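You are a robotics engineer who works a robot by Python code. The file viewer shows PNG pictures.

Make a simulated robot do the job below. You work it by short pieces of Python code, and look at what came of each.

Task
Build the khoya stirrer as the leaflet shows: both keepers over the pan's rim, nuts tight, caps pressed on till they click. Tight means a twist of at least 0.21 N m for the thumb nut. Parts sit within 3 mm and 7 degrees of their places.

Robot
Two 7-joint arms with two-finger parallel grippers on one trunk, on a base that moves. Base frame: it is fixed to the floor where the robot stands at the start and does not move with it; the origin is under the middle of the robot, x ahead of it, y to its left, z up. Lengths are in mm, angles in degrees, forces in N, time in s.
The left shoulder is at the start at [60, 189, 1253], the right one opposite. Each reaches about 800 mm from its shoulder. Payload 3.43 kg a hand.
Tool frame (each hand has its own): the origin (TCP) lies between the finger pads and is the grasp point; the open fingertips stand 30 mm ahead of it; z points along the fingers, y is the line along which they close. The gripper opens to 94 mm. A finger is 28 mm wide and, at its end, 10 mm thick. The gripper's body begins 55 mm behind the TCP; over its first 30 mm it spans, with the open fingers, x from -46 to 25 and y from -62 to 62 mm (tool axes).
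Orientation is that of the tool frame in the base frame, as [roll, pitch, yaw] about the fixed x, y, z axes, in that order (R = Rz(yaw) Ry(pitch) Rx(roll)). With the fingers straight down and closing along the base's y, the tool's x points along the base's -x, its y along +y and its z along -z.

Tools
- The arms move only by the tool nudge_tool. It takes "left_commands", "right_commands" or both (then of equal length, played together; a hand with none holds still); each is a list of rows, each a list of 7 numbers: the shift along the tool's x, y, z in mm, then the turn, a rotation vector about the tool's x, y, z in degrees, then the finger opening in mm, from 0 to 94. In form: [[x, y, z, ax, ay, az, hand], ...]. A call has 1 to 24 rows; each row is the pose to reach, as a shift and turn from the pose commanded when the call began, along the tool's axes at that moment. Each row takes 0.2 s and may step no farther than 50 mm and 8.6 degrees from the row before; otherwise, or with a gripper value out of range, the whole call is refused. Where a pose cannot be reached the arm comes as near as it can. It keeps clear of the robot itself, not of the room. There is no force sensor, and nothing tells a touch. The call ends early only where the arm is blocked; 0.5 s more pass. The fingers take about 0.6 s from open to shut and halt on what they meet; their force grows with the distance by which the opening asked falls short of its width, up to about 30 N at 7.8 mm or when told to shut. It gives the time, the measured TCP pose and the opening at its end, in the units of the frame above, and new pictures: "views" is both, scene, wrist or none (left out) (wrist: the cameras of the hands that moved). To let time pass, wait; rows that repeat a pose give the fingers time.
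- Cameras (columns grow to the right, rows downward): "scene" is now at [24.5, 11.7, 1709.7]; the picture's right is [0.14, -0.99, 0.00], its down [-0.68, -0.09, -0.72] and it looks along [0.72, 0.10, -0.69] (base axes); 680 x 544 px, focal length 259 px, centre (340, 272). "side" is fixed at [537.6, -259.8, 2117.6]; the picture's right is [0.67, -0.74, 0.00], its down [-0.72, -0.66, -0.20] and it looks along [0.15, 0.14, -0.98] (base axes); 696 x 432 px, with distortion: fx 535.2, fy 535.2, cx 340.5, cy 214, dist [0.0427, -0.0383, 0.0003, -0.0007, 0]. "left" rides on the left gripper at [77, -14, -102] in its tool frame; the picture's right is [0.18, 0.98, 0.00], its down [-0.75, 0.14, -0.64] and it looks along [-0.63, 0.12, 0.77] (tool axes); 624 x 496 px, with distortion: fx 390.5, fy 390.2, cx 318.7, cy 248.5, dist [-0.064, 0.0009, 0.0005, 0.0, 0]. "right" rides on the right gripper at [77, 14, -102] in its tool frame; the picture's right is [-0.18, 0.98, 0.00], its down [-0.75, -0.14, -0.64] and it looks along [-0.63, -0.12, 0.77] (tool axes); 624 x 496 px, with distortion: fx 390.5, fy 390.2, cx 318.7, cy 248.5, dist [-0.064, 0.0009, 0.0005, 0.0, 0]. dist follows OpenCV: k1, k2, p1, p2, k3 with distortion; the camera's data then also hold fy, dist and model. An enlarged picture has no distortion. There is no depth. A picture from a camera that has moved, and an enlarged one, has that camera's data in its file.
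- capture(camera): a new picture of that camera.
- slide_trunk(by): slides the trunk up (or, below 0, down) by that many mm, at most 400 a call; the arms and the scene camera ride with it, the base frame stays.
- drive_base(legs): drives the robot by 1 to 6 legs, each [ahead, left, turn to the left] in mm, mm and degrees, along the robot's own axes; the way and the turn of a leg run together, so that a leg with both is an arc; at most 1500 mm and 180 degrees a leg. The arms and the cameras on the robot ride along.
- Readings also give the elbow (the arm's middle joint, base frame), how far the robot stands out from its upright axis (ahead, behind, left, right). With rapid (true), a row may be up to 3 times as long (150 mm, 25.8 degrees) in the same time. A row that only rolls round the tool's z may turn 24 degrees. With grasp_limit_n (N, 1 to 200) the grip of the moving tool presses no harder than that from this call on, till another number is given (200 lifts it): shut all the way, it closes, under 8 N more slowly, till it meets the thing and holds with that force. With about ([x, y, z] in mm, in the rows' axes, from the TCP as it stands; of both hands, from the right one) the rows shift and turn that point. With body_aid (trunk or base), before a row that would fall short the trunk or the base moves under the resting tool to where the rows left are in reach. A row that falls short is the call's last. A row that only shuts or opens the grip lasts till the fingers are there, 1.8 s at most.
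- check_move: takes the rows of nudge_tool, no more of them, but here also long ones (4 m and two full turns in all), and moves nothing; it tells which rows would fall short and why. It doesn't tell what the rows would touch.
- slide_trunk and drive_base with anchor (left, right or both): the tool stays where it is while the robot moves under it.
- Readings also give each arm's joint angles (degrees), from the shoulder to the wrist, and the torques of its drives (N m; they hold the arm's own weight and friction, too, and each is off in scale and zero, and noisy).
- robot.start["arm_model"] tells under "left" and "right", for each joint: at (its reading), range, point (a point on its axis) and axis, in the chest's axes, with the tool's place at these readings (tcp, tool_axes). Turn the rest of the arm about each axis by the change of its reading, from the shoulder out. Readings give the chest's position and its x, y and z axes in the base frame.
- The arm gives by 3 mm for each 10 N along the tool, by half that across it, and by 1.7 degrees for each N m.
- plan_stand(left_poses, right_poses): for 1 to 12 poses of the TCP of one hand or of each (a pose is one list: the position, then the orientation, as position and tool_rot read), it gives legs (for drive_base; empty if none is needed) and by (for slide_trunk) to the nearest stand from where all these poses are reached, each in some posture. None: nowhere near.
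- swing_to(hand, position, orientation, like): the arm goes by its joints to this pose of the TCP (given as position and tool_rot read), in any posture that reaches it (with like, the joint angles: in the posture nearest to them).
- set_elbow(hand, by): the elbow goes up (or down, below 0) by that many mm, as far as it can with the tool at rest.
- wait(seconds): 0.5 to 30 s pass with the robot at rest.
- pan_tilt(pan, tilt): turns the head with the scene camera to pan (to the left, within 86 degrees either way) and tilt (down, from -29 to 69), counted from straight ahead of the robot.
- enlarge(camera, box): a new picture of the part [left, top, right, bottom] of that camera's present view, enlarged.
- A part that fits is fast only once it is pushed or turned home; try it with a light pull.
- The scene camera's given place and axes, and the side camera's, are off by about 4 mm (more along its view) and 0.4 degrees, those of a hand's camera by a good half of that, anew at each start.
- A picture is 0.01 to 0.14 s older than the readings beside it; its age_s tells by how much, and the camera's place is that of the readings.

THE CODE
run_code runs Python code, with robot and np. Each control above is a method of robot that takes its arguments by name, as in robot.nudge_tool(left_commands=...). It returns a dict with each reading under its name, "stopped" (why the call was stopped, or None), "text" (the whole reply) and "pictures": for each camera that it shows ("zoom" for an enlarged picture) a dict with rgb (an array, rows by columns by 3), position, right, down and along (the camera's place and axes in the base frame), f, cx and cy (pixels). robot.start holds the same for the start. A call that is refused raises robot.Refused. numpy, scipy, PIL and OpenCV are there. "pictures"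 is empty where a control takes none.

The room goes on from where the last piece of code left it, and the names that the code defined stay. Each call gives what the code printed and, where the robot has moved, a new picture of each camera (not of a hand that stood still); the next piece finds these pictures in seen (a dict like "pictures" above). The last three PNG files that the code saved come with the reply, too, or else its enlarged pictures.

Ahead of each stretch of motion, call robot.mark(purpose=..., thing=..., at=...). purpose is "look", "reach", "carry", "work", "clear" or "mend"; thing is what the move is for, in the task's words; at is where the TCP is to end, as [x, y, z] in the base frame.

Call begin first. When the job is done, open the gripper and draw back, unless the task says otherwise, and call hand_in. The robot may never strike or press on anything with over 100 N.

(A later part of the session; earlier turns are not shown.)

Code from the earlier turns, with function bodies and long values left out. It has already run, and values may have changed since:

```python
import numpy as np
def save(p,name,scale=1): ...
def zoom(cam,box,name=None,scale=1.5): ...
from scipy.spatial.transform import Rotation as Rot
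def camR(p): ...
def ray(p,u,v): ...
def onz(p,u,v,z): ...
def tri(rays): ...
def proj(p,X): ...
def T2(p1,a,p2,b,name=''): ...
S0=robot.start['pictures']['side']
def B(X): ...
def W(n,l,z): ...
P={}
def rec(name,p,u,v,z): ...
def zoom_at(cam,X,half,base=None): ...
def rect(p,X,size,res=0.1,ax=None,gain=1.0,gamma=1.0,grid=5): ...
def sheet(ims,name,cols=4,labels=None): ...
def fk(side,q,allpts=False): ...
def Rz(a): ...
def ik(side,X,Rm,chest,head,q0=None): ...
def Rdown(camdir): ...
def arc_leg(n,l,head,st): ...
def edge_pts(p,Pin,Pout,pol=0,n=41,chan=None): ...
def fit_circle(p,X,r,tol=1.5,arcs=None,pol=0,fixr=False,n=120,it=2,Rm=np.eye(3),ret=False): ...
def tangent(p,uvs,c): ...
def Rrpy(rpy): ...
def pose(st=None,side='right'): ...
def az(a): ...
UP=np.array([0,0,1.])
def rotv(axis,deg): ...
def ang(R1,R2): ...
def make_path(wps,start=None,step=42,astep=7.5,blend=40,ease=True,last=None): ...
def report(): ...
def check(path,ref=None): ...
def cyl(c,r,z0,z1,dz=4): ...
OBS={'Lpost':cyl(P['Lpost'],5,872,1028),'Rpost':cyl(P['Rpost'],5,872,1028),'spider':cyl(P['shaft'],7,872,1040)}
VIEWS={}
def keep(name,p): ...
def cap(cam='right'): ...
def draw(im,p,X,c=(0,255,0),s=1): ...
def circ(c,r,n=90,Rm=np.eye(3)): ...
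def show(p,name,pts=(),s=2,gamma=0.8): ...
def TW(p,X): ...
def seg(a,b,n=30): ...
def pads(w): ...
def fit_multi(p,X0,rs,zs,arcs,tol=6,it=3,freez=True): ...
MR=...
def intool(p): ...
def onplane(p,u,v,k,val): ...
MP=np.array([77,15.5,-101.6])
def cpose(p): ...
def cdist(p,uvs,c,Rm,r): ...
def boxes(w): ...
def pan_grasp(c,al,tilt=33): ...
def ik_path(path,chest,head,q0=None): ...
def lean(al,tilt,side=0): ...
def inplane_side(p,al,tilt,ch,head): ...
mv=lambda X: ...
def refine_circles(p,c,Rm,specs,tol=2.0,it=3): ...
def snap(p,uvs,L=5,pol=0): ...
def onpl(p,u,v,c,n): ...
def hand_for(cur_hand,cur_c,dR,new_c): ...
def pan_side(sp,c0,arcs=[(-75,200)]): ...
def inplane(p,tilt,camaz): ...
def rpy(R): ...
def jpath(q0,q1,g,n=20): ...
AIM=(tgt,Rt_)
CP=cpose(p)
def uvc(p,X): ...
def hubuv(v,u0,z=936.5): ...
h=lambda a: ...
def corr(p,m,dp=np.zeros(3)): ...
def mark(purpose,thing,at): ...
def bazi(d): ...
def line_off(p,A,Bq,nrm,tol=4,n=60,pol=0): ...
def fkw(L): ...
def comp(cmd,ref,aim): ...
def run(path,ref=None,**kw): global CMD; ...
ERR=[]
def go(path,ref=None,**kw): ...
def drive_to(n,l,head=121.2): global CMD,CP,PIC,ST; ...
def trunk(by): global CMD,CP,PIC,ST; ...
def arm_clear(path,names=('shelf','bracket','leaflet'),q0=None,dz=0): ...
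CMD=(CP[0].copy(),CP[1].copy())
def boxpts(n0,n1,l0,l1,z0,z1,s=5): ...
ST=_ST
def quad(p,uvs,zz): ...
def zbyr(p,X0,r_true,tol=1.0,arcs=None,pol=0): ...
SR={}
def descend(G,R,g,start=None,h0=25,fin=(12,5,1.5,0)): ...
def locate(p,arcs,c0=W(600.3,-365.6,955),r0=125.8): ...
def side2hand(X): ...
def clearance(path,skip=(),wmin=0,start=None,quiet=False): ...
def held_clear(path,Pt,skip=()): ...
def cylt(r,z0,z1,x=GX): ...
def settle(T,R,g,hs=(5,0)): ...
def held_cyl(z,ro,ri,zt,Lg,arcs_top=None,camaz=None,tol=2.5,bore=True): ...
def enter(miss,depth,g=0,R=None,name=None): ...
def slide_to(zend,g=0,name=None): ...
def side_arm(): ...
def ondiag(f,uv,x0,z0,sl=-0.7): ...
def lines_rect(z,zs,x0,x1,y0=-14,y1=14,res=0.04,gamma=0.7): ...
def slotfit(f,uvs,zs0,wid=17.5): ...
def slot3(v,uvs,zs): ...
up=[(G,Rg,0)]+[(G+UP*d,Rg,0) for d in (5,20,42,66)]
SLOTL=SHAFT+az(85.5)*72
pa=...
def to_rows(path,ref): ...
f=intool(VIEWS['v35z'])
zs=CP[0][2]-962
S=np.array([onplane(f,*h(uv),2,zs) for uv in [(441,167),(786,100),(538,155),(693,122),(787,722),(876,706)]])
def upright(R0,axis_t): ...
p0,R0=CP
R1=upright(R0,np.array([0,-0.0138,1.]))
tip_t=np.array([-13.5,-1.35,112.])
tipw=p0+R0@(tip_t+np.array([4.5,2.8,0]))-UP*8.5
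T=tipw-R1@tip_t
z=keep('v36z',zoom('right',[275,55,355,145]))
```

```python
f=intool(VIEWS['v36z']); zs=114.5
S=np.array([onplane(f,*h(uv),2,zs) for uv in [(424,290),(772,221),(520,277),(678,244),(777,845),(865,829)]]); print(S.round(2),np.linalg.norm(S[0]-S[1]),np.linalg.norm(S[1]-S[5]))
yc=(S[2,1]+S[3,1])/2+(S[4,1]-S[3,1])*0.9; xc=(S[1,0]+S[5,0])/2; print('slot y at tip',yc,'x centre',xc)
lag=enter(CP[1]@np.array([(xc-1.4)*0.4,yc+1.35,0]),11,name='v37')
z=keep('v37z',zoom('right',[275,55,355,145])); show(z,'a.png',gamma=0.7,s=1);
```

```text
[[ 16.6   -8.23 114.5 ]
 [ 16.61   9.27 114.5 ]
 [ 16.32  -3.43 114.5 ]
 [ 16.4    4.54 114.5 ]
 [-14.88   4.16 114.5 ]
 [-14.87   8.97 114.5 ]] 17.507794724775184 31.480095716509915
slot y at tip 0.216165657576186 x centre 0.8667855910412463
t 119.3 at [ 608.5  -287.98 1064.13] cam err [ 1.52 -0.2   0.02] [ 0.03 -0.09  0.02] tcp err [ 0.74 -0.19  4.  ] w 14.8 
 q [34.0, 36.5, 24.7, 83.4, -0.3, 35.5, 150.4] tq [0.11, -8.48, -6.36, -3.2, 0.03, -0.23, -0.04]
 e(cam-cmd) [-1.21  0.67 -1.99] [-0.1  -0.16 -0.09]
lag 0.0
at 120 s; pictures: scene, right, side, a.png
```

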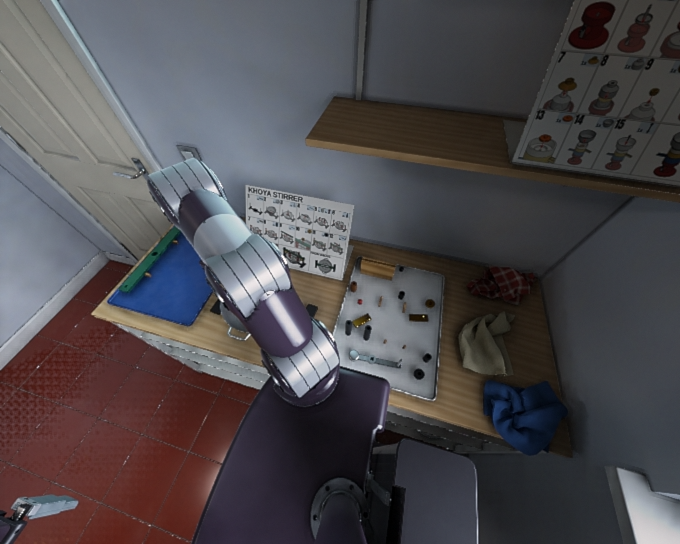

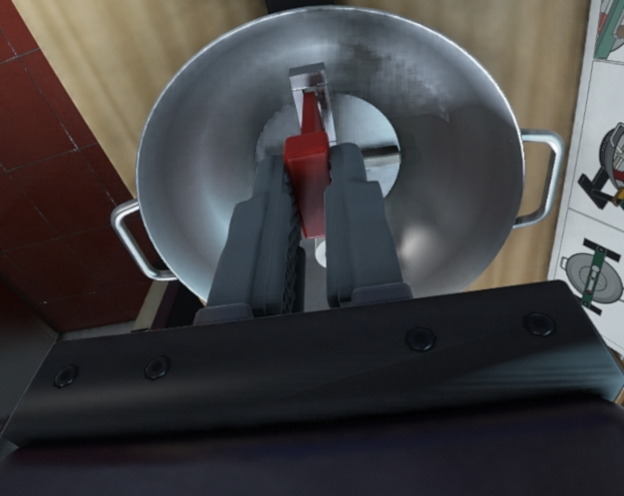

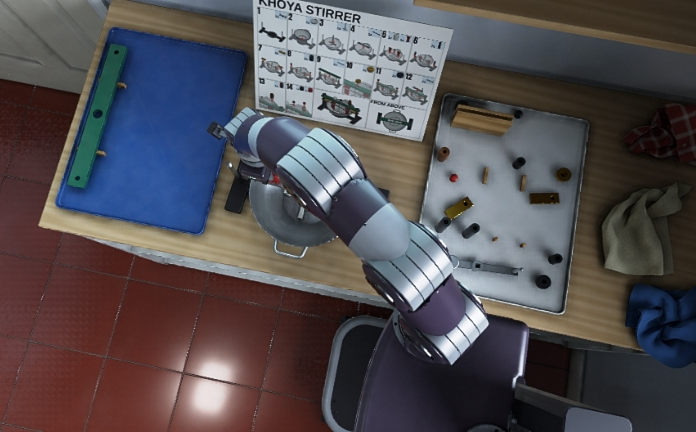

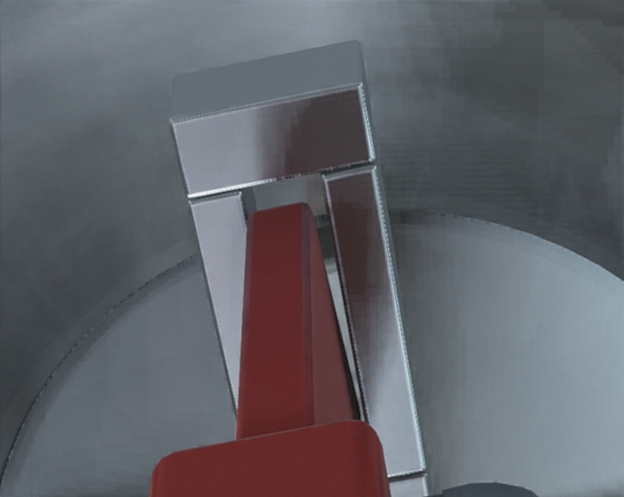

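```python
f=intool(VIEWS['v37z'])
for zs in (103.5,106,109):
    S=np.array([onplane(f,*uv,2,zs) for uv in [(188,199),(374,164),(241,190),(323,174),(424,474)]]); print(zs,S.round(2).tolist(),np.linalg.norm(S[0]-S[1]).round(2),np.linalg.norm(S[1]-S[4]).round(2))
print('blade bottom',onplane(f,277,206,0,16.4))
for v,arcs in [('v36',[(-60,70),(100,220)]),('v37',[(-60,70),(100,220)])]:
    X,r,e=zbyr(VIEWS[v],W(597.3,-362.8,955),125.6,5.0,arcs); X,r,e=zbyr(VIEWS[v],X,125.6,1.5,arcs); c,R=cpose(VIEWS[v]); print(v,'pan',B(X),'pan in tool',R.T@(X-c))
z=zoom('right',[285,100,365,180]); u,v=proj(S0,SLOTL)[0]; s2=zoom('side',[245,160,345,222]); cs=zoom('scene',[215,262,295,326])
sheet([show(z,None,s=1,gamma=0.6),show(s2,None,s=1)],'a.png',2)
```

```text
103.5 [[15.25, -10.36, 103.5], [15.14, 7.69, 103.5], [15.13, -5.2, 103.5], [15.13, 2.77, 103.5], [-16.43, 7.46, 103.5]] 18.04 31.57
106 [[14.5, -10.67, 106.0], [14.38, 7.59, 106.0], [14.38, -5.45, 106.0], [14.38, 2.61, 106.0], [-17.57, 7.36, 106.0]] 18.26 31.96
109 [[13.59, -11.05, 109.0], [13.48, 7.48, 109.0], [13.47, -5.75, 109.0], [13.47, 2.43, 109.0], [-18.94, 7.25, 109.0]] 18.53 32.42
blade bottom [16.4  -1.2  92.73]
v36 pan [ 597.02 -363.44  953.32] pan in tool [-76.37  -3.69 121.79]
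v37 pan [ 598.79 -363.12  953.22] pan in tool [-75.46  -4.88 111.01]
at 120 s; pictures: a.png
```

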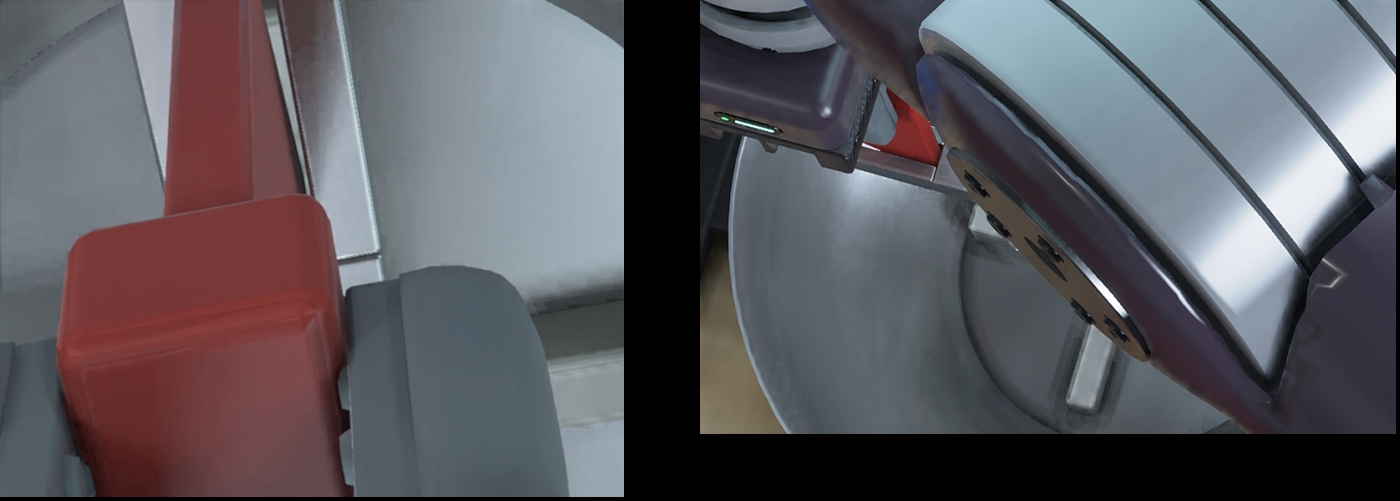

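```python
lag=enter(CP[1]@np.array([-2.0,-0.1,0]),20,name='v38')
if lag<3 and ST['right_joint torques'][1]<-10.5: slide_to(996.5,name='v39')
z=keep('v39z',zoom('right',[240,60,400,260])); show(z,'a.png',gamma=0.7,s=1);
```

```text
t 120.8 at [ 608.97 -289.08 1043.54] cam err [ 0.72  0.88 -0.59] [0.03 0.22 0.09] tcp err [ 0.33  1.48 -1.63] w 14.8 
 q [34.2, 38.6, 26.2, 83.0, -0.4, 31.8, 150.3] tq [0.0, -12.83, -8.98, -4.15, -0.2, 0.1, -0.04]
 e(cam-cmd) [-0.46  1.5  -2.57] [-0.07  0.06 -0.  ]
lag -0.6
t 122.3 at [ 606.73 -290.82  998.03] cam err [-1.52 -0.85  0.94] [-0.07  0.13  0.04] tcp err [0.36 1.34 0.41] w 14.8 
 q [34.1, 45.0, 27.7, 79.5, -0.7, 27.6, 150.7] tq [-0.2, -13.22, -8.56, -3.86, -0.12, -0.04, -0.02]
 e(cam-cmd) [-2.63 -0.38 -1.04] [-0.17 -0.03 -0.05]
lag 1.5
at 122 s; pictures: scene, right, side, a.png
```

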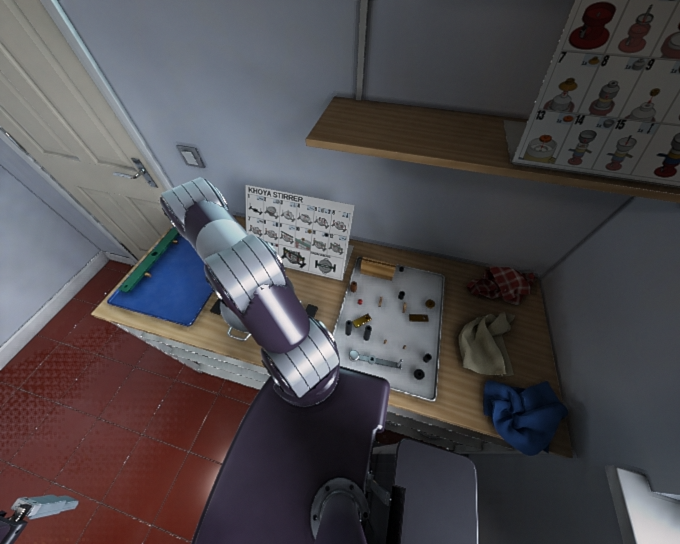

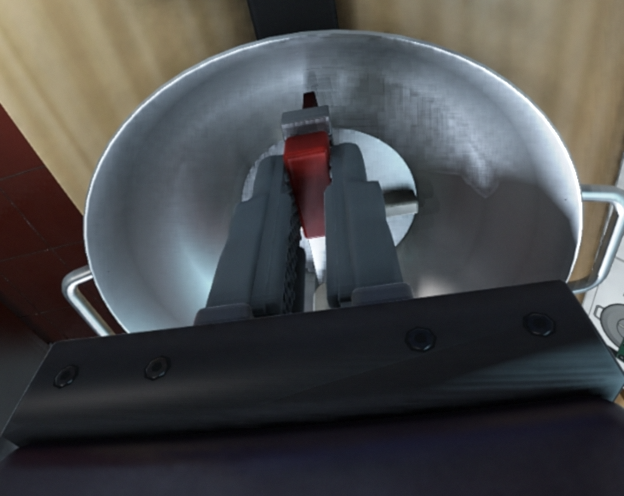

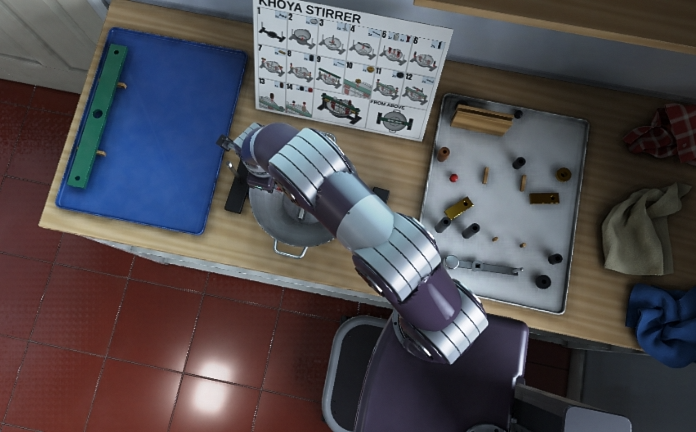

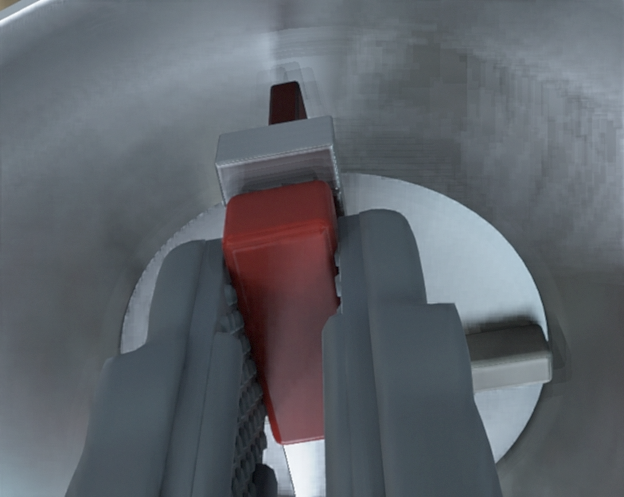

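```python
MP_old=MP.copy(); MP=np.array([75.8,15.5,-101.6]); GX=0.0; DZ=[0.0]
def fixp(p):
    p=dict(p); U,_,Vt=np.linalg.svd(camR(p)); R=U@Vt@MR.T; p['position']=p['position']+R@np.array([-1.4,1.3,0])+UP*DZ[0]; return p
def cap(cam='right'):
    p=robot.capture(camera=cam)['pictures'][cam]; return fixp(p) if cam=='right' else p
def zoom(cam,box,name=None,scale=1.5):
    p=robot.enlarge(camera=cam,box=[int(v) for v in box])['pictures']['zoom']
    if cam=='right': p=fixp(p)
    if name: save(p,name,scale)
    return p
def go(path,ref=None,name=None,chk=True,free=True,**kw):
    global CP,PIC
    ref=CP if ref is None else ref
    if chk:
        idx=np.unique(np.linspace(0,len(path)-1,min(24,len(path))).round().astype(int))
        t=robot.check_move(right_commands=to_rows([path[i] for i in idx],ref))['text']
        if 'every row is in reach' not in t: raise RuntimeError(t)
    run(path,ref=ref,views='none',quiet=True,**kw)
    DZ[0]=0.0; c=cpose(cap()); e=c[0]-CMD[0]; ERR.append((ST['time'],B(e),list(ST['right_joint angles'])))
    if free and abs(e[2]-EZ)<2.6: DZ[0]=-0.5*(e[2]-EZ)
    PIC=keep(name or f'w{len(VIEWS)}',cap()); CP=cpose(PIC)
    print('t',ST['time'],'at',B(CP[0]),'off aim',B(CP[0]-AIM[0]),'e',B(e),'tcp-cmd',B(pose()[0]-CMD[0]),'rot',np.degrees(Rot.from_matrix(CMD[1].T@CP[1]).as_rotvec()),'w',ST['right_grip_width'],'\n q',ST['right_joint angles'],'tq',ST['right_joint torques'])
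EZ=-1.4
CEN=W(599.4,-364.9,1029); LP=CEN+az(85.6)*164.8; RP=CEN-az(85.6)*164.8
SHAFT=W(600,-363.3,1045); OBS['shaft']=cyl(SHAFT,7,950,1045); OBS['Lpost']=cyl(LP,5,872,1029); OBS['Rpost']=cyl(RP,5,872,1029); OBS['blade2']=cyl(SLOTL,12,962,978)
def side2hand(X):
    b=B(X); return W(b[0]+np.interp(b[0],[480,860],[0.3,2.2]),b[1]+np.interp(b[1],[-900,-650,-200],[0,2.5,1.0]),b[2]-4)
L1=side2hand(SR['long1']); L2=side2hand(SR['long2']); print(B(L1),B(L2))
p0,R0=AIM
rel=[(p0-UP*0.5,R0,27),(p0+UP*12,R0,30),(p0+UP*34,R0,32),(p0+UP*46,R0,32)]
mark('clear','red blade',p0+UP*86); go(rel,ref=AIM,chk=False); trunk(40)
Rl=Rdown(180); HOV=L1+UP*50
pa=make_path([(CP[0]+W(-25,-20,18),Rdown(95),34),(W(545,-470,1098),Rdown(140),38),(HOV+UP*60+W(-5,30,0),Rl,40),(HOV+UP*10,Rl,40)],start=(*CP,32),blend=25,astep=8.3)+settle(HOV,Rl,40,(3,0))
assert clearance(pa)>12; arm_clear(pa)
mark('reach','long spacer',L1+UP*18); go(pa,name='v40')
z=keep('v40z',zoom('right',[250,20,410,230])); show(z,'a.png',[circ(L1,11)],gamma=0.55,s=1); sA=zoom('side',[255,160,360,230],'b.png',1.0)
```

```text
[ 592.08 -684.27  947.  ] [ 590.85 -749.8   947.  ]
t 124.1 at [ 607.63 -292.76 1044.45] off aim [-0.63 -2.8   1.36] e [-1.8  -2.19  0.15] tcp-cmd [-2.73 -0.63 -0.07] rot [-0.11 -0.08 -0.1 ] w 32.2 
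 q [34.1, 38.0, 26.5, 83.5, -0.6, 31.7, 150.6] tq [-0.19, -12.2, -9.34, -5.02, -0.05, 0.01, -0.04]
trunk None 1342.6 hand [ 608.42 -291.1  1084.1 ]
hand {'Rpost': (18.2, 'f1', 9), 'shaft': (25.3, 'f1', 3), 'long1': (18.0, 'f1', 15), 'long2': (26.8, 'f2', 15)}
arm {'shelf': (115, 15), 'bracket': (170, 15), 'leaflet': (272, 15)} ik err 0.0 q end [100.  32.  47. 112.   0. -11. -10.] j6 -11.0 30.0 j7 -10.0 146.0
t 129.4 at [ 591.83 -685.73  996.32] off aim [-0.26 -1.46 -0.68] e [-1.19 -3.82  0.  ] tcp-cmd [-3.38 -4.05 -1.12] rot [-0.18 -0.1   0.15] w 40.2 
 q [99.5, 17.5, 67.5, 98.0, -3.6, -2.9, -5.9] tq [-0.11, -8.02, -6.44, -0.73, -0.04, -0.06, -0.08]
at 129 s; pictures: scene, right, left, side, a.png, b.png
```

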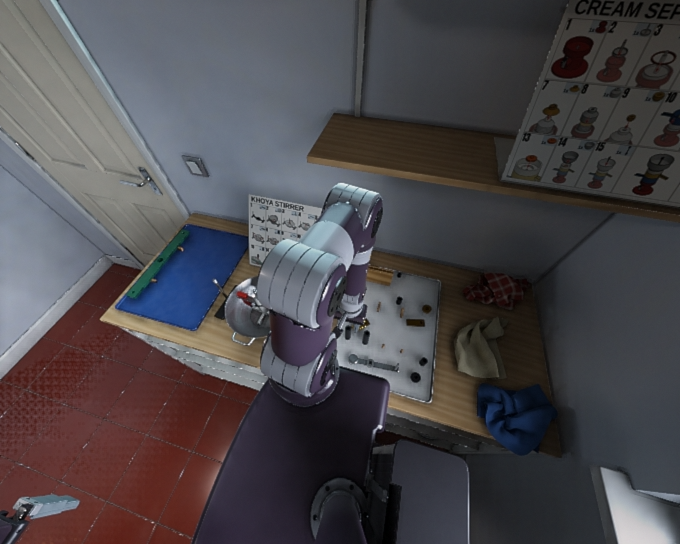

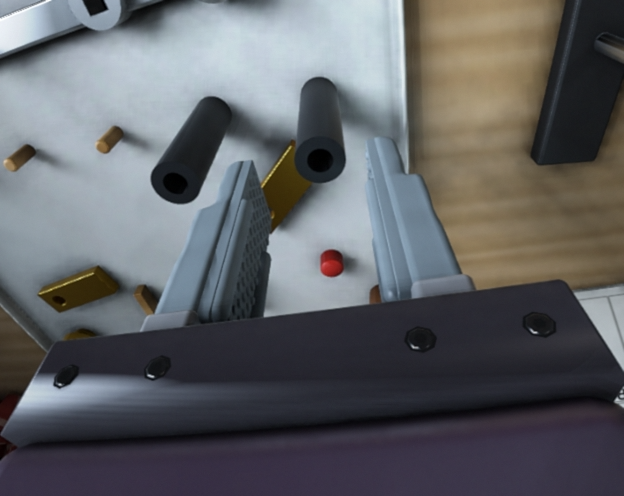

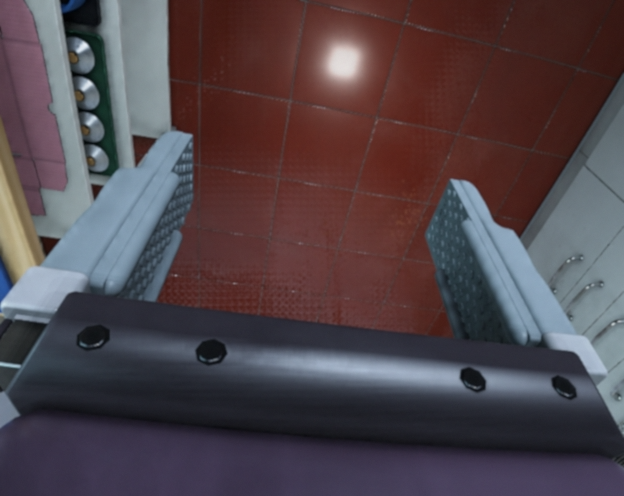

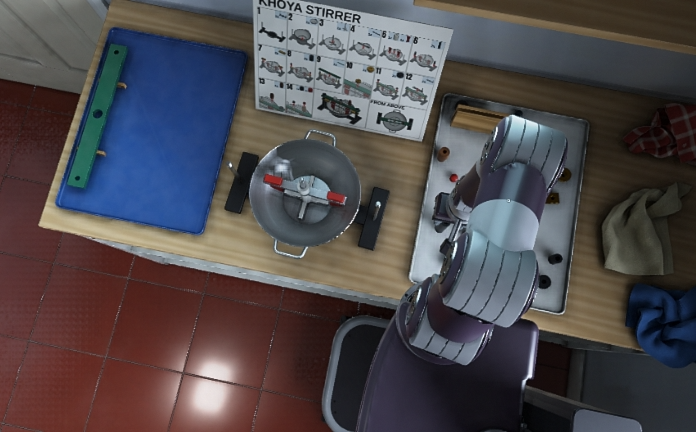

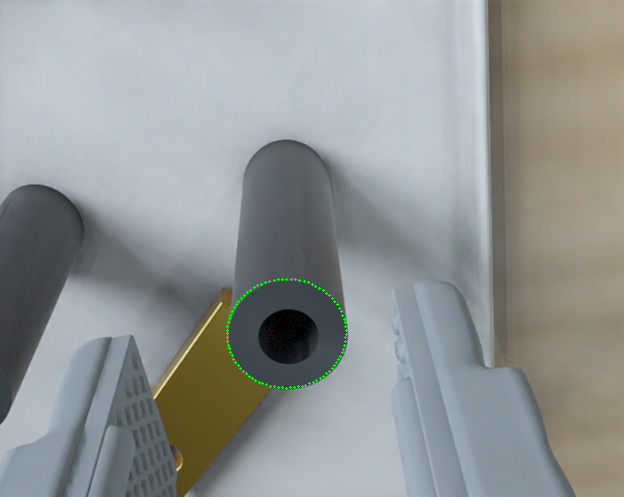

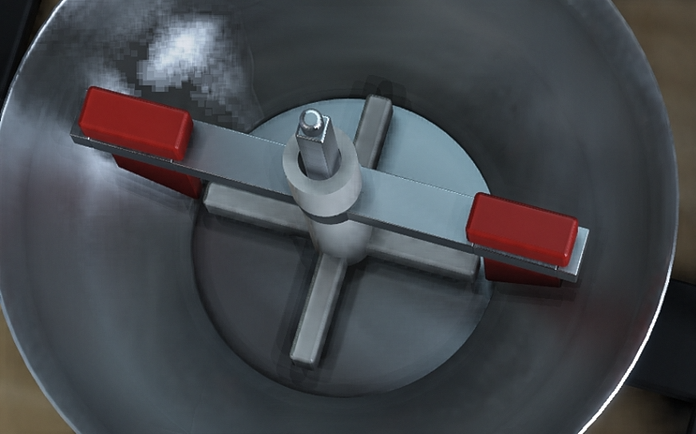

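```python
def REF(): return CP[0],CMD[1]
def stand_cyl(X0,ro,ri,Lg,half=45,tol=2.5):
    z=zoom_at('right',X0-UP*Lg*0.4,half,PIC); ca=bazi((z['position']-X0)*[1,1,0])
    Xt,r,e=fit_circle(z,X0,ri,tol,it=3); Xi,r,e=zbyr(z,Xt,ri,0.5); Xo,r2,e2=zbyr(z,Xi,ro,0.6,arcs=[(ca+100,ca+260)])
    Xb,r3,e3=fit_circle(z,Xo-UP*Lg,ro,2.0,arcs=[(ca-65,ca+65)],fixr=True,it=3); o=z['position']; d=Xb-o; Y,_=tri([(o,d/np.linalg.norm(d)),(Xo,UP)])
    print('top(bore)',B(Xi),round(e,3),'top(outer)',B(Xo),round(e2,3),'foot',B(Y),'len',round(Xo[2]-Y[2],1),round(e3,3)); return Xo,Xi,z
Xo,Xi,z=stand_cyl(L1,11,5.5,82,half=75); _=stand_cyl(L2,11,5.5,82,half=85)
L1=(Xo+Xi)/2; del OBS['long1']
Rg=Rdown(180); G=L1+UP*17
pick=descend(G,Rg,34,h0=14,fin=(5,1.5,0))
T=LP+UP*(99+28)
carry=[(G,Rg,0),(G+UP*6,Rg,0)]; carry+=make_path([(G+UP*110,Rg,0),(W(520,-560,1140),Rg,0),(W(530,-300,1165),Rg,0),(T+W(-15,-15,8),Rg,0)],start=carry[-1],blend=30)+settle(T,Rg,0,(3,0))
assert clearance(pick+carry,wmin=22)>10 and held_clear(carry,cylt(11,17,99,0),skip=('Lpost',))>15; held_clear(carry,cylt(11,17,99,0)); arm_clear(pick+carry)
t=robot.check_move(right_commands=to_rows((pick+carry)[::2]+[carry[-1]],REF()))['text']; print(t); assert 'every' in t
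mark('reach','long spacer',G); run(pick,ref=REF(),views='none',quiet=True)
mark('carry','long spacer',np.r_[LP[:2],976]); go(carry,ref=AIM,name='v41')
z=keep('v41z',zoom('right',[250,0,390,240])); show(z,'a.png',[circ(LP,4,24),circ(np.r_[LP[:2],872],5,24)],gamma=0.6);
```

```text
top(bore) [ 591.28 -683.73  949.33] 0.005 top(outer) [ 592.34 -683.94  947.2 ] 0.006 foot [ 592.34 -683.96  863.83] len 83.4 0.009
top(bore) [ 589.8  -748.27  949.08] 0.003 top(outer) [ 590.79 -749.32  947.02] 0.003 foot [ 590.77 -749.33  863.7 ] len 83.3 0.015
hand {'long2': (15.1, 'f2b', 3)}
held {}
held {'Lpost': (28.6, 20)}
arm {'shelf': (137, 0), 'bracket': (186, 4), 'leaflet': (259, 4)} ik err 0.0 q end [29. 45. 19. 61. -0. 54. 61.] j6 -6.0 55.0 j7 -13.0 64.0
every row is in reach
t 135.5 at [ 610.26 -198.95 1155.93] off aim [-1.78  1.64 -0.07] e [-2.98 -2.18 -0.15] tcp-cmd [-3.38 -2.35 -1.6 ] rot [-0.1  -0.06  0.15] w 20.9 
 q [28.6, 48.2, 11.8, 67.0, 0.0, 52.9, 61.5] tq [0.07, -14.3, -10.69, -7.0, -0.06, 0.03, -0.03]
at 135 s; pictures: scene, right, side, a.png
```

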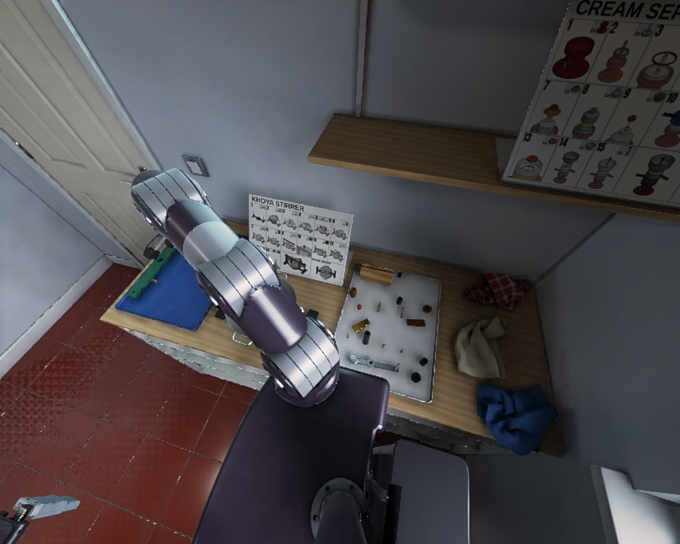

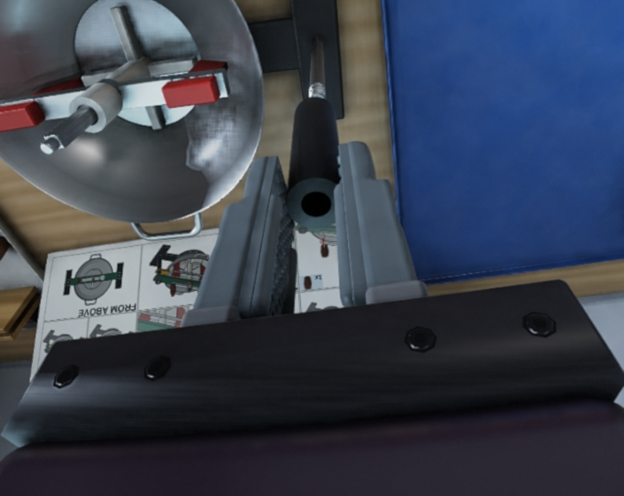

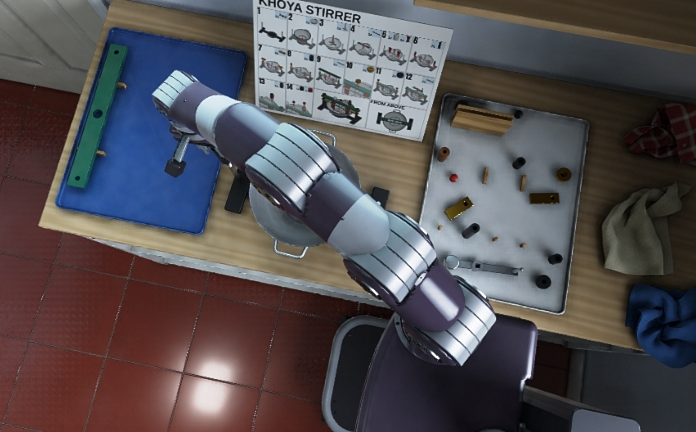

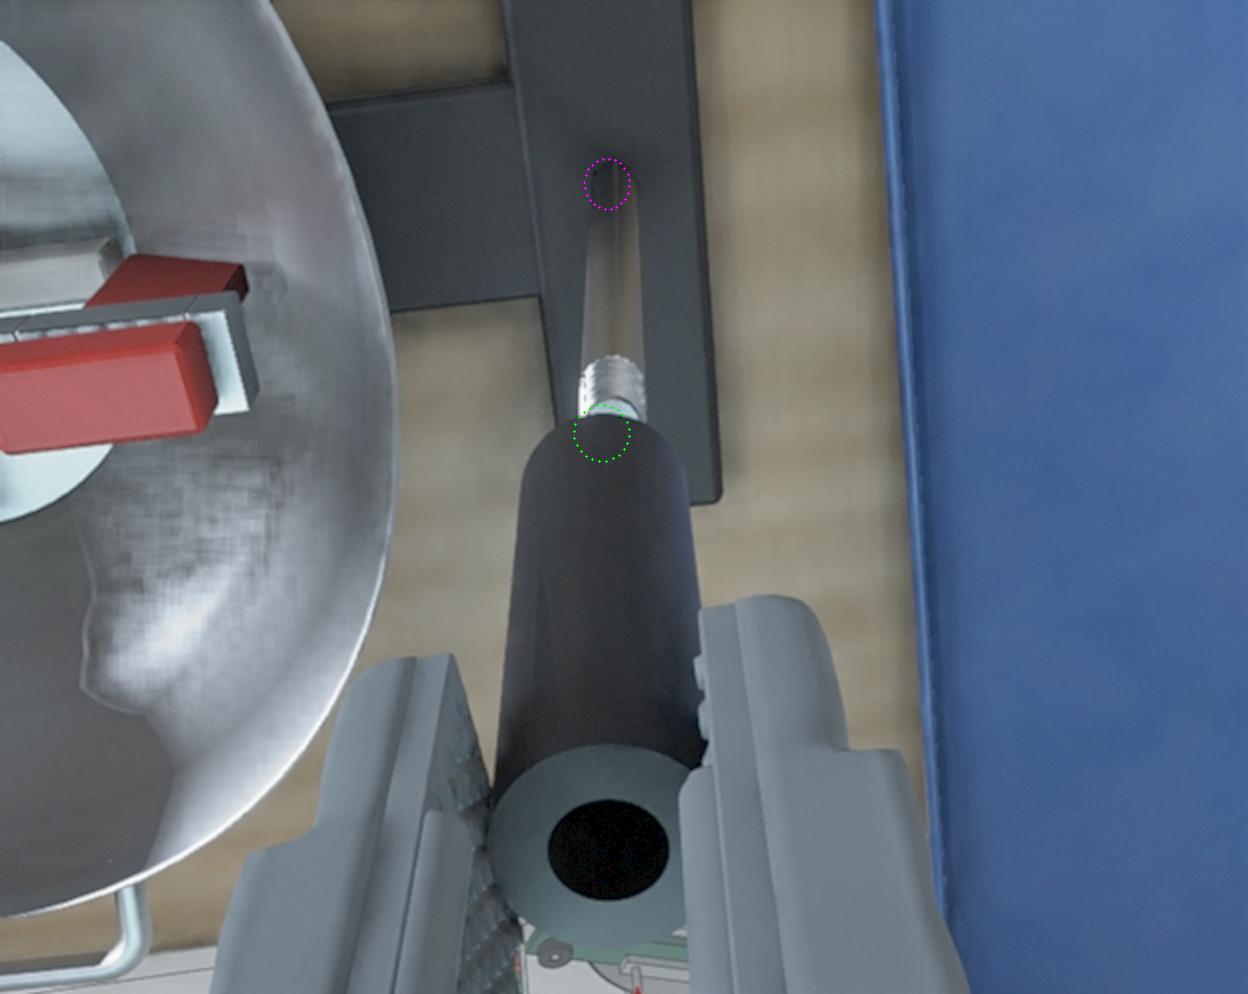

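```python
def held_cyl(ro,ri,zt,Lg,tol=3.0,arc_o=((-55,25),)):
    c,R=CP; ca=bazi(R[:,0]); X0=c+R@np.array([0,0,zt])
    z=zoom_at('right',X0,42,PIC)
    Xt,r,e=fit_circle(z,X0,ri,tol,it=3); Xi,r,e=zbyr(z,Xt,ri,0.5)
    zb=zoom_at('right',Xi-UP*Lg,42,PIC)
    Xb,r3,e3=fit_circle(zb,Xi-UP*Lg,ro,1.5,arcs=[(ca-70,ca-35),(ca+35,ca+70),(ca-35,ca+35)],fixr=True,it=3)
    a,b=R.T@(Xi-c),R.T@(Xb-c); print('top',a,round(e,3),'bottom',b,round(e3,3),'lean',np.degrees((b-a)[:2]/Lg)); return a,b,zb
def sil(z,X,z0,z1,r=5.0,tol=1.5):
    """sideways offset and width of an upright rod through X between heights z0 and z1"""
    v=(X-z['position'])*[1,1,0]; dist=np.linalg.norm(v); v/=dist; s=np.cross(UP,v); A=np.r_[X[:2],z0]; Bq=np.r_[X[:2],z1]
    rr=r/np.sqrt(1-(r/dist)**2); o=[line_off(z,A+s*k*rr,Bq+s*k*rr,s,tol,n=40) for k in (1,-1)]
    return s,(o[0][0]+o[1][0])/2,(o[0][1]+o[1][1])/2,2*r+o[0][0]-o[1][0],max(o[0][2],o[1][2])
at,bt,zb=held_cyl(11,5.58,17,83.2)
zp=keep('v41p',zoom('right',[285,55,349,106])); ca=180
Xp,r,e=fit_circle(zp,onz(VIEWS['v41z'],306,214,1029),4.0,0.8,arcs=[(ca-55,ca+55)],fixr=True,it=3); print('post top',B(Xp),e)
s,o,sl,wd,e=sil(zp,Xp,975,1010); print('shank off',o,sl,wd,e)
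s,o,sl,wd,e=sil(zp,Xp,1017,1026); print('collar off',o,sl,wd,e)
show(zp,'a.png',[circ(Xp,4,60),circ(Xp-UP*14,5.15,60),circ(CP[0]+CP[1]@bt,11,120)],gamma=0.6);
```

```text
top [-1.6  -0.14 17.58] 0.017 bottom [ -1.1   -1.17 100.78] 0.012 lean [ 0.34 -0.71]
post top [ 611.71 -198.88 1029.  ] 0.016084362481362025
shank off -0.0008923428662072005 0.1812661147764556 9.84169983939178 0.11285922236517416
collar off -0.4779566767507579 -0.5789957648380434 8.892283279345335 0.30899967619347024
at 135 s; pictures: a.png
```

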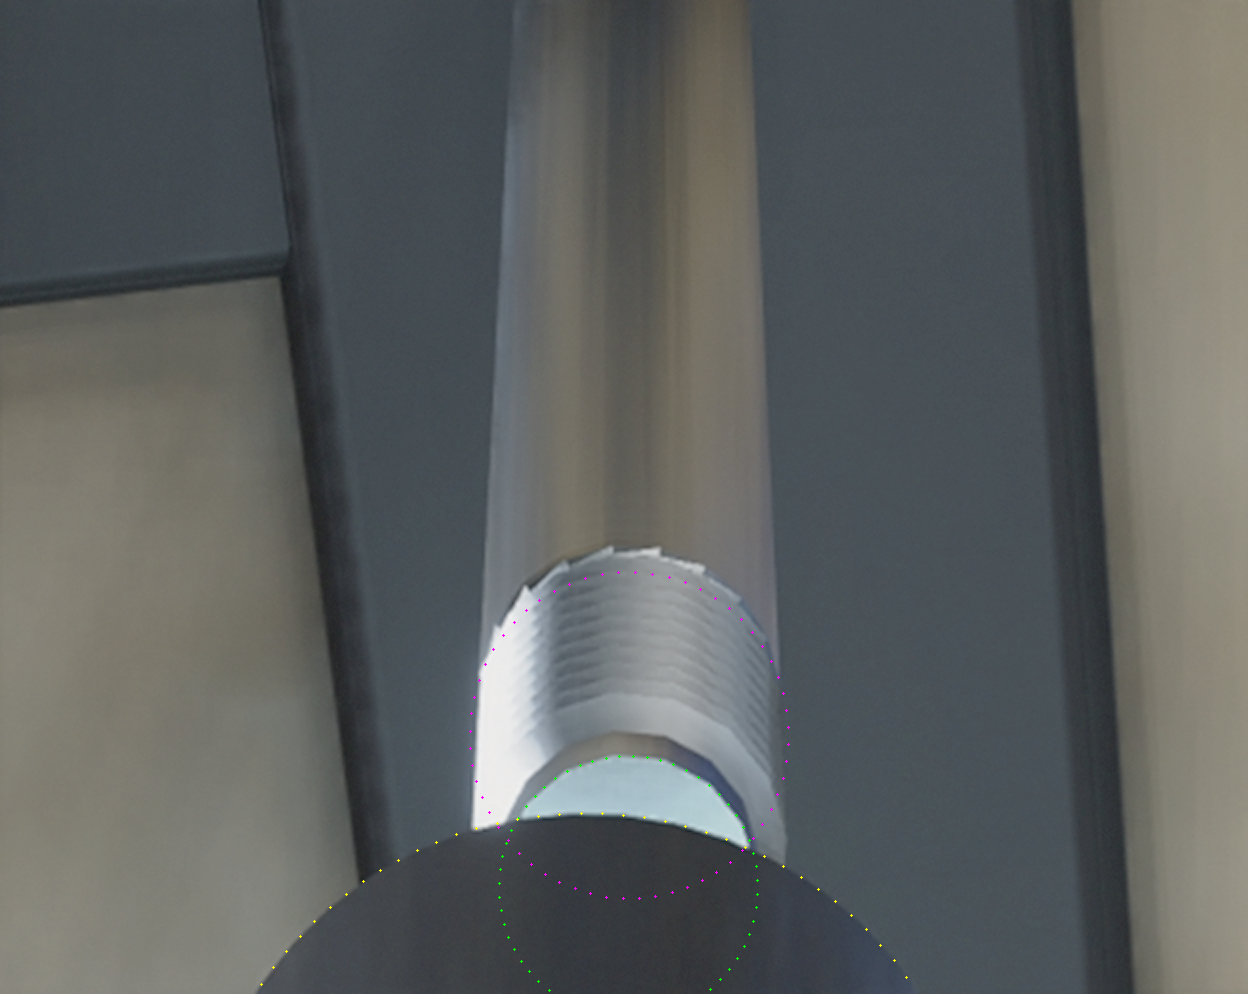

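```python
z=VIEWS['v41z']
s,o,sl,wd,e=sil(z,Xp,900,1008); print('post: off',round(o,2),'slope deg',round(np.degrees(sl/108),2),wd,e,'s in tool',CP[1].T@s)
tb=CP[0]+CP[1]@bt; s2,o2,sl2,wd2,e2=sil(z,tb,tb[2]+8,tb[2]+55,r=11,tol=1.5); print('tube: off',round(o2,2),'slope deg',round(np.degrees(sl2/47),2),wd2,e2)
def ref_feats(Xp,h=16.0):
    zp=zoom_at('right',Xp-UP*(h+6),32,PIC); ca=bazi(CP[1][:,0])
    Xc,r,e=fit_circle(zp,Xp-UP*h,5.0,1.2,arcs=[(ca-55,ca+55)],fixr=True,it=3)
    s,o,sl,wd,e2=sil(zp,Xc,Xp[2]-h-30,Xp[2]-h-4); return Xc+s*(o+sl/2),e,e2,zp
Xc,e,e2,zp=ref_feats(Xp); print('collar',B(Xc),e,e2); DPC=Xp-Xc
rel_lean=np.degrees(sl2/47-sl/108); print('tube lean against post',rel_lean)
R0=CMD[1]; dR=rotv(np.cross(s,UP),rel_lean*0.85); 
print('check',np.degrees((dR@(UP+s*np.radians(rel_lean)))@s))
R1=dR@R0; T=Xp+UP*6-dR@CP[1]@bt
go([(T+UP*12,R1,0),(T+UP*5,R1,0),(T+UP*1.5,R1,0),(T,R1,0)],ref=REF(),name='v42',chk=False)
Xc2,e,e2,zp=ref_feats(Xp); Xp2=Xc2+DPC; miss=Xp2-(CP[0]+CP[1]@bt); print('miss',B(miss),e,e2); show(zp,'a.png',[circ(Xc2,5,40),circ(CP[0]+CP[1]@bt,11,120)],gamma=0.6,s=1);
```

```text
post: off -0.19 slope deg 0.03 10.07606376486284 0.08601818665408462 s in tool [-0.19  0.98  0.  ]
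tube: off 0.13 slope deg -0.18 21.50574085084186 0.16749441430624346
collar [ 611.53 -198.67 1013.  ] 0.03753698462834709 0.12823563789889547
tube lean against post -0.20363202837153332
check -0.030544138342450677
t 137.2 at [ 610.88 -197.44 1135.87] off aim [0.31 0.15 0.09] e [-2.67 -2.03  0.04] tcp-cmd [-3.33 -1.36 -1.85] rot [-0.22 -0.11  0.1 ] w 20.9 
 q [28.6, 50.1, 12.6, 66.4, 0.0, 50.7, 61.5] tq [0.31, -14.78, -10.46, -6.64, 0.0, 0.04, -0.05]
miss [ 0.04 -0.6  -6.09] 0.044300482758739435 0.19218874592896107
at 137 s; pictures: scene, right, side, a.png
```

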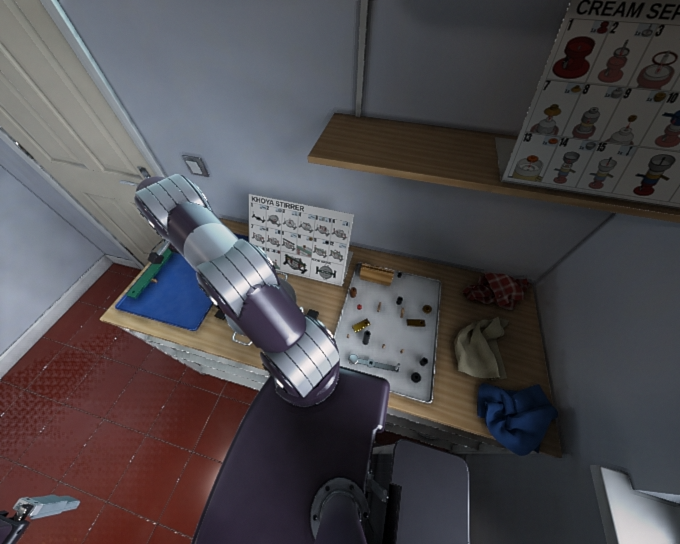

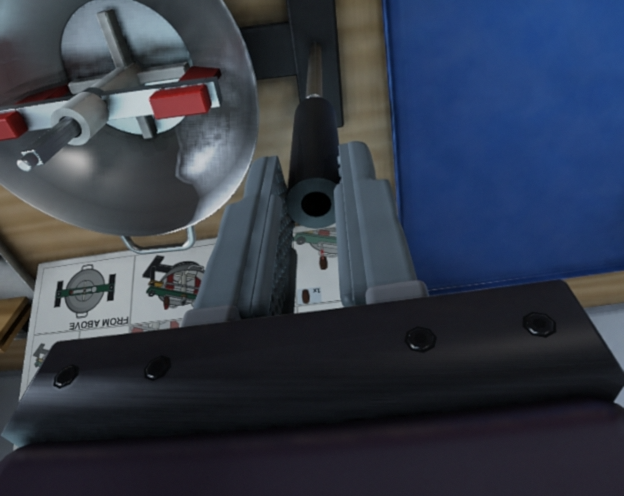

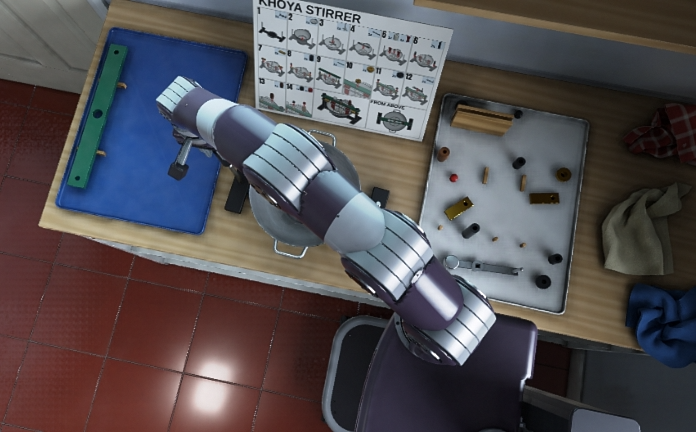

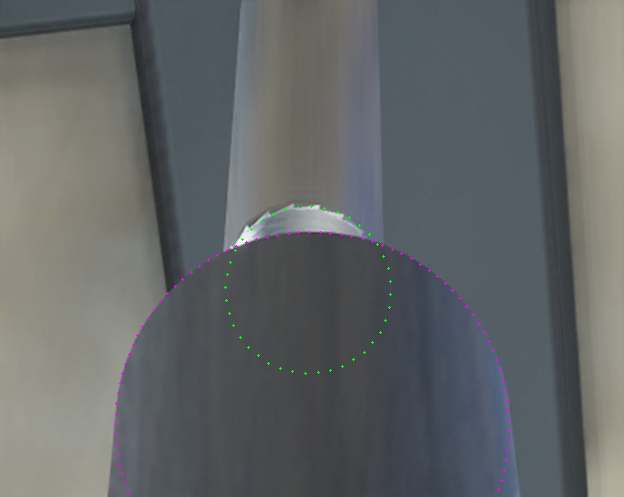

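```python
def enter(miss,depth,g=0,name=None,fr=(0,0.3,0.62,1)):
    p0,R0=REF(); p1=p0+np.r_[miss[:2],0]; t0=np.array(ST['right_joint torques']); e0=ERR[-1][1][2]
    go([(p1-UP*depth*k,R0,g) for k in fr],ref=REF(),chk=False,name=name)
    lag=min(ERR[-1][1][2]-EZ,9); dt=np.array(ST['right_joint torques'])[1:4]-t0[1:4]; print('lag',round(lag,1),'dtq',dt); return lag,dt
def slide_to(zend,g=0,name=None,dR=None,pivot=None):
    p0,R0=AIM; d=CP[0][2]-zend; xs=[x for x in (8,22,42,66,92,118,140) if x<d-16]+[x for x in (d-11,d-4,d-1,d) if x>0]; pa=[]
    for x in xs:
        if dR is None: pa.append((p0-UP*x,R0,g))
        else:
            k=min(1,x/40); Q=Rot.from_rotvec(Rot.from_matrix(dR).as_rotvec()*k).as_matrix(); pv=p0+R0@pivot; pa.append((pv+Q@(p0-pv)-UP*x,Q@R0,g))
    go(pa,ref=AIM,name=name); lag=CP[0][2]-zend; print('lag',round(lag,1)); return lag
lag,dt=enter(miss+W(0,-0.15,0),17,name='v43')
if lag<3 and dt[0]<2:
    ax=(bt-at)*[0.5,1,1]; dR=upright(CP[1],ax)@CP[1].T
    slide_to(979,name='v44',dR=dR,pivot=bt)
z=keep('v44z',zoom('right',[230,60,400,320])); show(z,'a.png',gamma=0.6,s=1);
```

```text
t 138.3 at [ 611.73 -198.23 1119.34] off aim [ 0.81 -0.03  0.47] e [-1.86 -2.06  0.98] tcp-cmd [-3.44 -3.25 -0.55] rot [-0.48 -0.04  0.06] w 20.9 
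 q [28.7, 51.2, 13.5, 66.4, 0.1, 48.5, 61.2] tq [0.42, -14.31, -10.18, -5.94, -0.05, 0.27, -0.08]
lag 2.4 dtq [0.47 0.28 0.7 ]
t 140.5 at [ 610.52 -199.65  980.88] off aim [-0.1  -0.76  2.34] e [-2.77 -2.79  1.66] tcp-cmd [-4.25 -1.88 -0.02] rot [-0.24 -0.08  0.12] w 20.9 
 q [28.7, 69.8, 15.6, 55.6, 0.1, 38.3, 61.2] tq [0.34, -13.51, -7.99, -3.37, -0.21, 0.56, 0.0]
lag 1.9
at 140 s; pictures: scene, right, side, a.png
```

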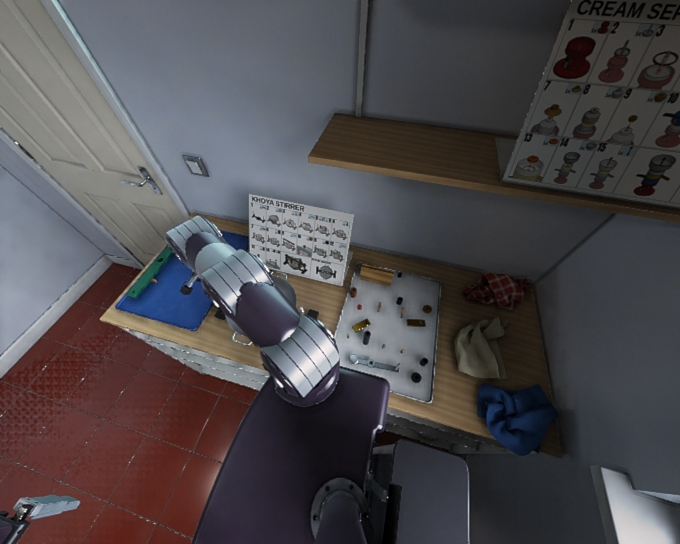

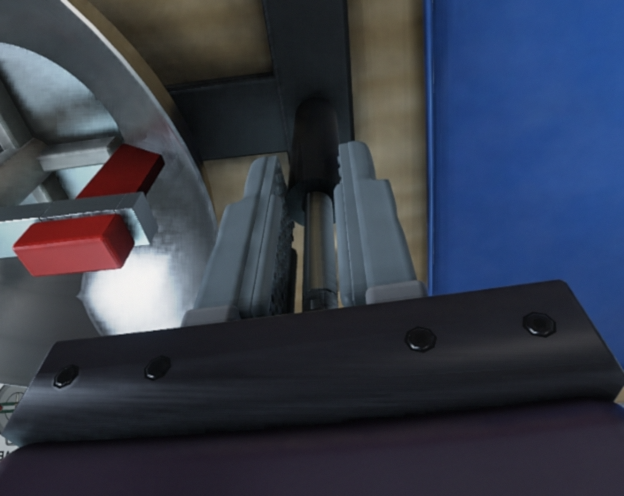

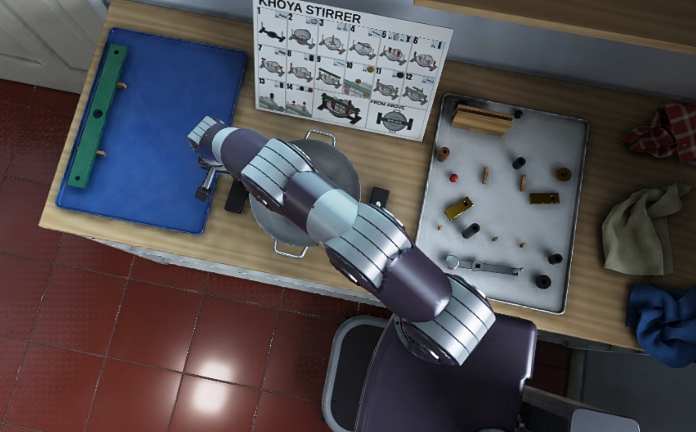

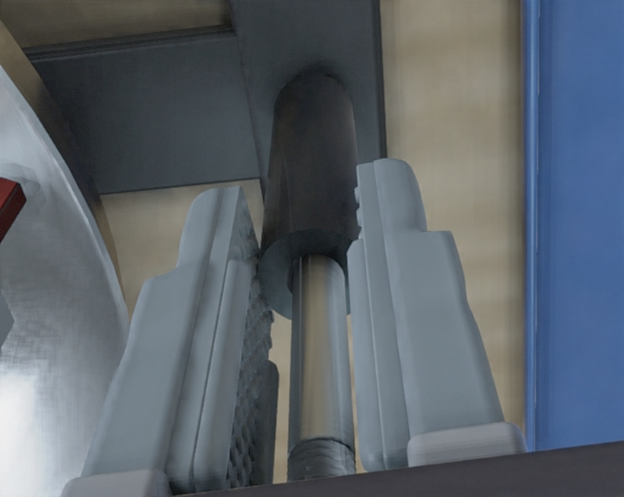

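```python
def release(g,clear_z,dz=0):
    p0,R0=AIM; d=clear_z-CP[0][2]
    return [(p0-UP*dz,R0,g)]+[(p0+UP*x,R0,g) for x in (10,36,70) if x<d-12]
def rebase():
    """make AIM speak of the measured place and the commanded turn"""
    global AIM
    AIM=(CP[0].copy(),CMD[1].copy())
OBS['longL']=cyl(LP,11,872,955)
L2=W(590.3,-748.8,947.5); Rl=Rdown(180); HOV=L2+UP*50
rebase(); p0,R0=AIM; rel=release(32,1075)
pa=make_path([(np.r_[p0[:2],1078],Rl,34),(W(535,-330,1088),Rl,36),(W(520,-560,1085),Rl,38),(HOV+UP*45+W(-10,35,0),Rl,38),(HOV+UP*9,Rl,38)],start=rel[-1],blend=22)+settle(HOV,Rl,38,(3,0))
assert clearance(rel+pa,skip=('longL',),wmin=32)>8; arm_clear(rel+pa)
mark('clear','long spacer',rel[-1][0]); run(rel,ref=AIM,views='none',quiet=True)
mark('reach','long spacer',L2+UP*17); go(pa,ref=AIM,name='v45')
Xo,Xi,z=stand_cyl(L2,11,5.58,83,half=75)
def side_posts():
    for n in ('Lpost','Rpost'):
        zz=zoom_at('side',P[n],50,S0); X,r,e=fit_circle(zz,P[n+'_s'],4.0,2.0,it=3); X,r,e=fit_circle(zz,X,4.0,0.6,it=2); print(n,'moved',B(X-P[n+'_s']),round(r,2),round(e,3))
side_posts()
z=zoom('side',[205,135,285,225],'a.png',1)
```

```text
hand {'Lpost': (6.8, 'body', 0), 'pan': (13.5, 'f2', 1), 'long2': (18.3, 'f1', 22)}
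Traceback (most recent call last):
  File "code98", line 12, in <module>
    assert clearance(rel+pa,skip=('longL',),wmin=32)>8; arm_clear(rel+pa)
           ^^^^^^^^^^^^^^^^^^^^^^^^^^^^^^^^^^^^^^^^^^^
AssertionError
at 140 s; pictures: none, as the robot has not moved
```

```python
assert clearance(rel+pa,skip=('longL',),wmin=32)>6; arm_clear(rel+pa)
mark('clear','long spacer',rel[-1][0]); run(rel,ref=AIM,views='none',quiet=True)
mark('reach','long spacer',L2+UP*17); go(pa,ref=AIM,name='v45')
Xo,Xi,z=stand_cyl(L2,11,5.58,83,half=75)
def side_posts():
    for n in ('Lpost','Rpost'):
        zz=zoom_at('side',P[n],50,S0); X,r,e=fit_circle(zz,P[n+'_s'],4.0,2.0,it=3); X,r,e=fit_circle(zz,X,4.0,0.6,it=2); print(n,'moved',B(X-P[n+'_s']),round(r,2),round(e,3))
side_posts()
z=zoom('side',[205,135,285,225],'a.png',1)
```

```text
hand {'Lpost': (6.8, 'body', 0), 'pan': (13.5, 'f2', 1), 'long2': (18.3, 'f1', 22)}
arm {'shelf': (130, 22), 'bracket': (204, 17), 'leaflet': (226, 0)} ik err 0.0 q end [115.  31.  48. 108.   1.  -6. -25.] j6 -8.0 43.0 j7 -25.0 62.0
t 146.7 at [ 590.52 -748.39  995.73] off aim [ 0.22  0.41 -1.77] e [-2.55 -2.38  1.18] tcp-cmd [-3.95 -3.36 -0.14] rot [-0.16 -0.34 -0.12] w 37.9 
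 q [114.2, 18.7, 66.3, 95.0, -45.3, -0.4, 20.9] tq [0.01, -8.19, -6.3, -1.1, -0.04, -0.04, -0.05]
top(bore) [ 590.57 -749.08  947.11] 0.006 top(outer) [ 590.69 -749.11  946.83] 0.004 foot [ 590.67 -749.21  863.19] len 83.6 0.011
Lpost moved [-0.41 -0.22  0.  ] 4.17 0.012
Rpost moved [ 0.01 -0.01  0.  ] 4.02 0.006
at 147 s; pictures: scene, right, side, a.png
```

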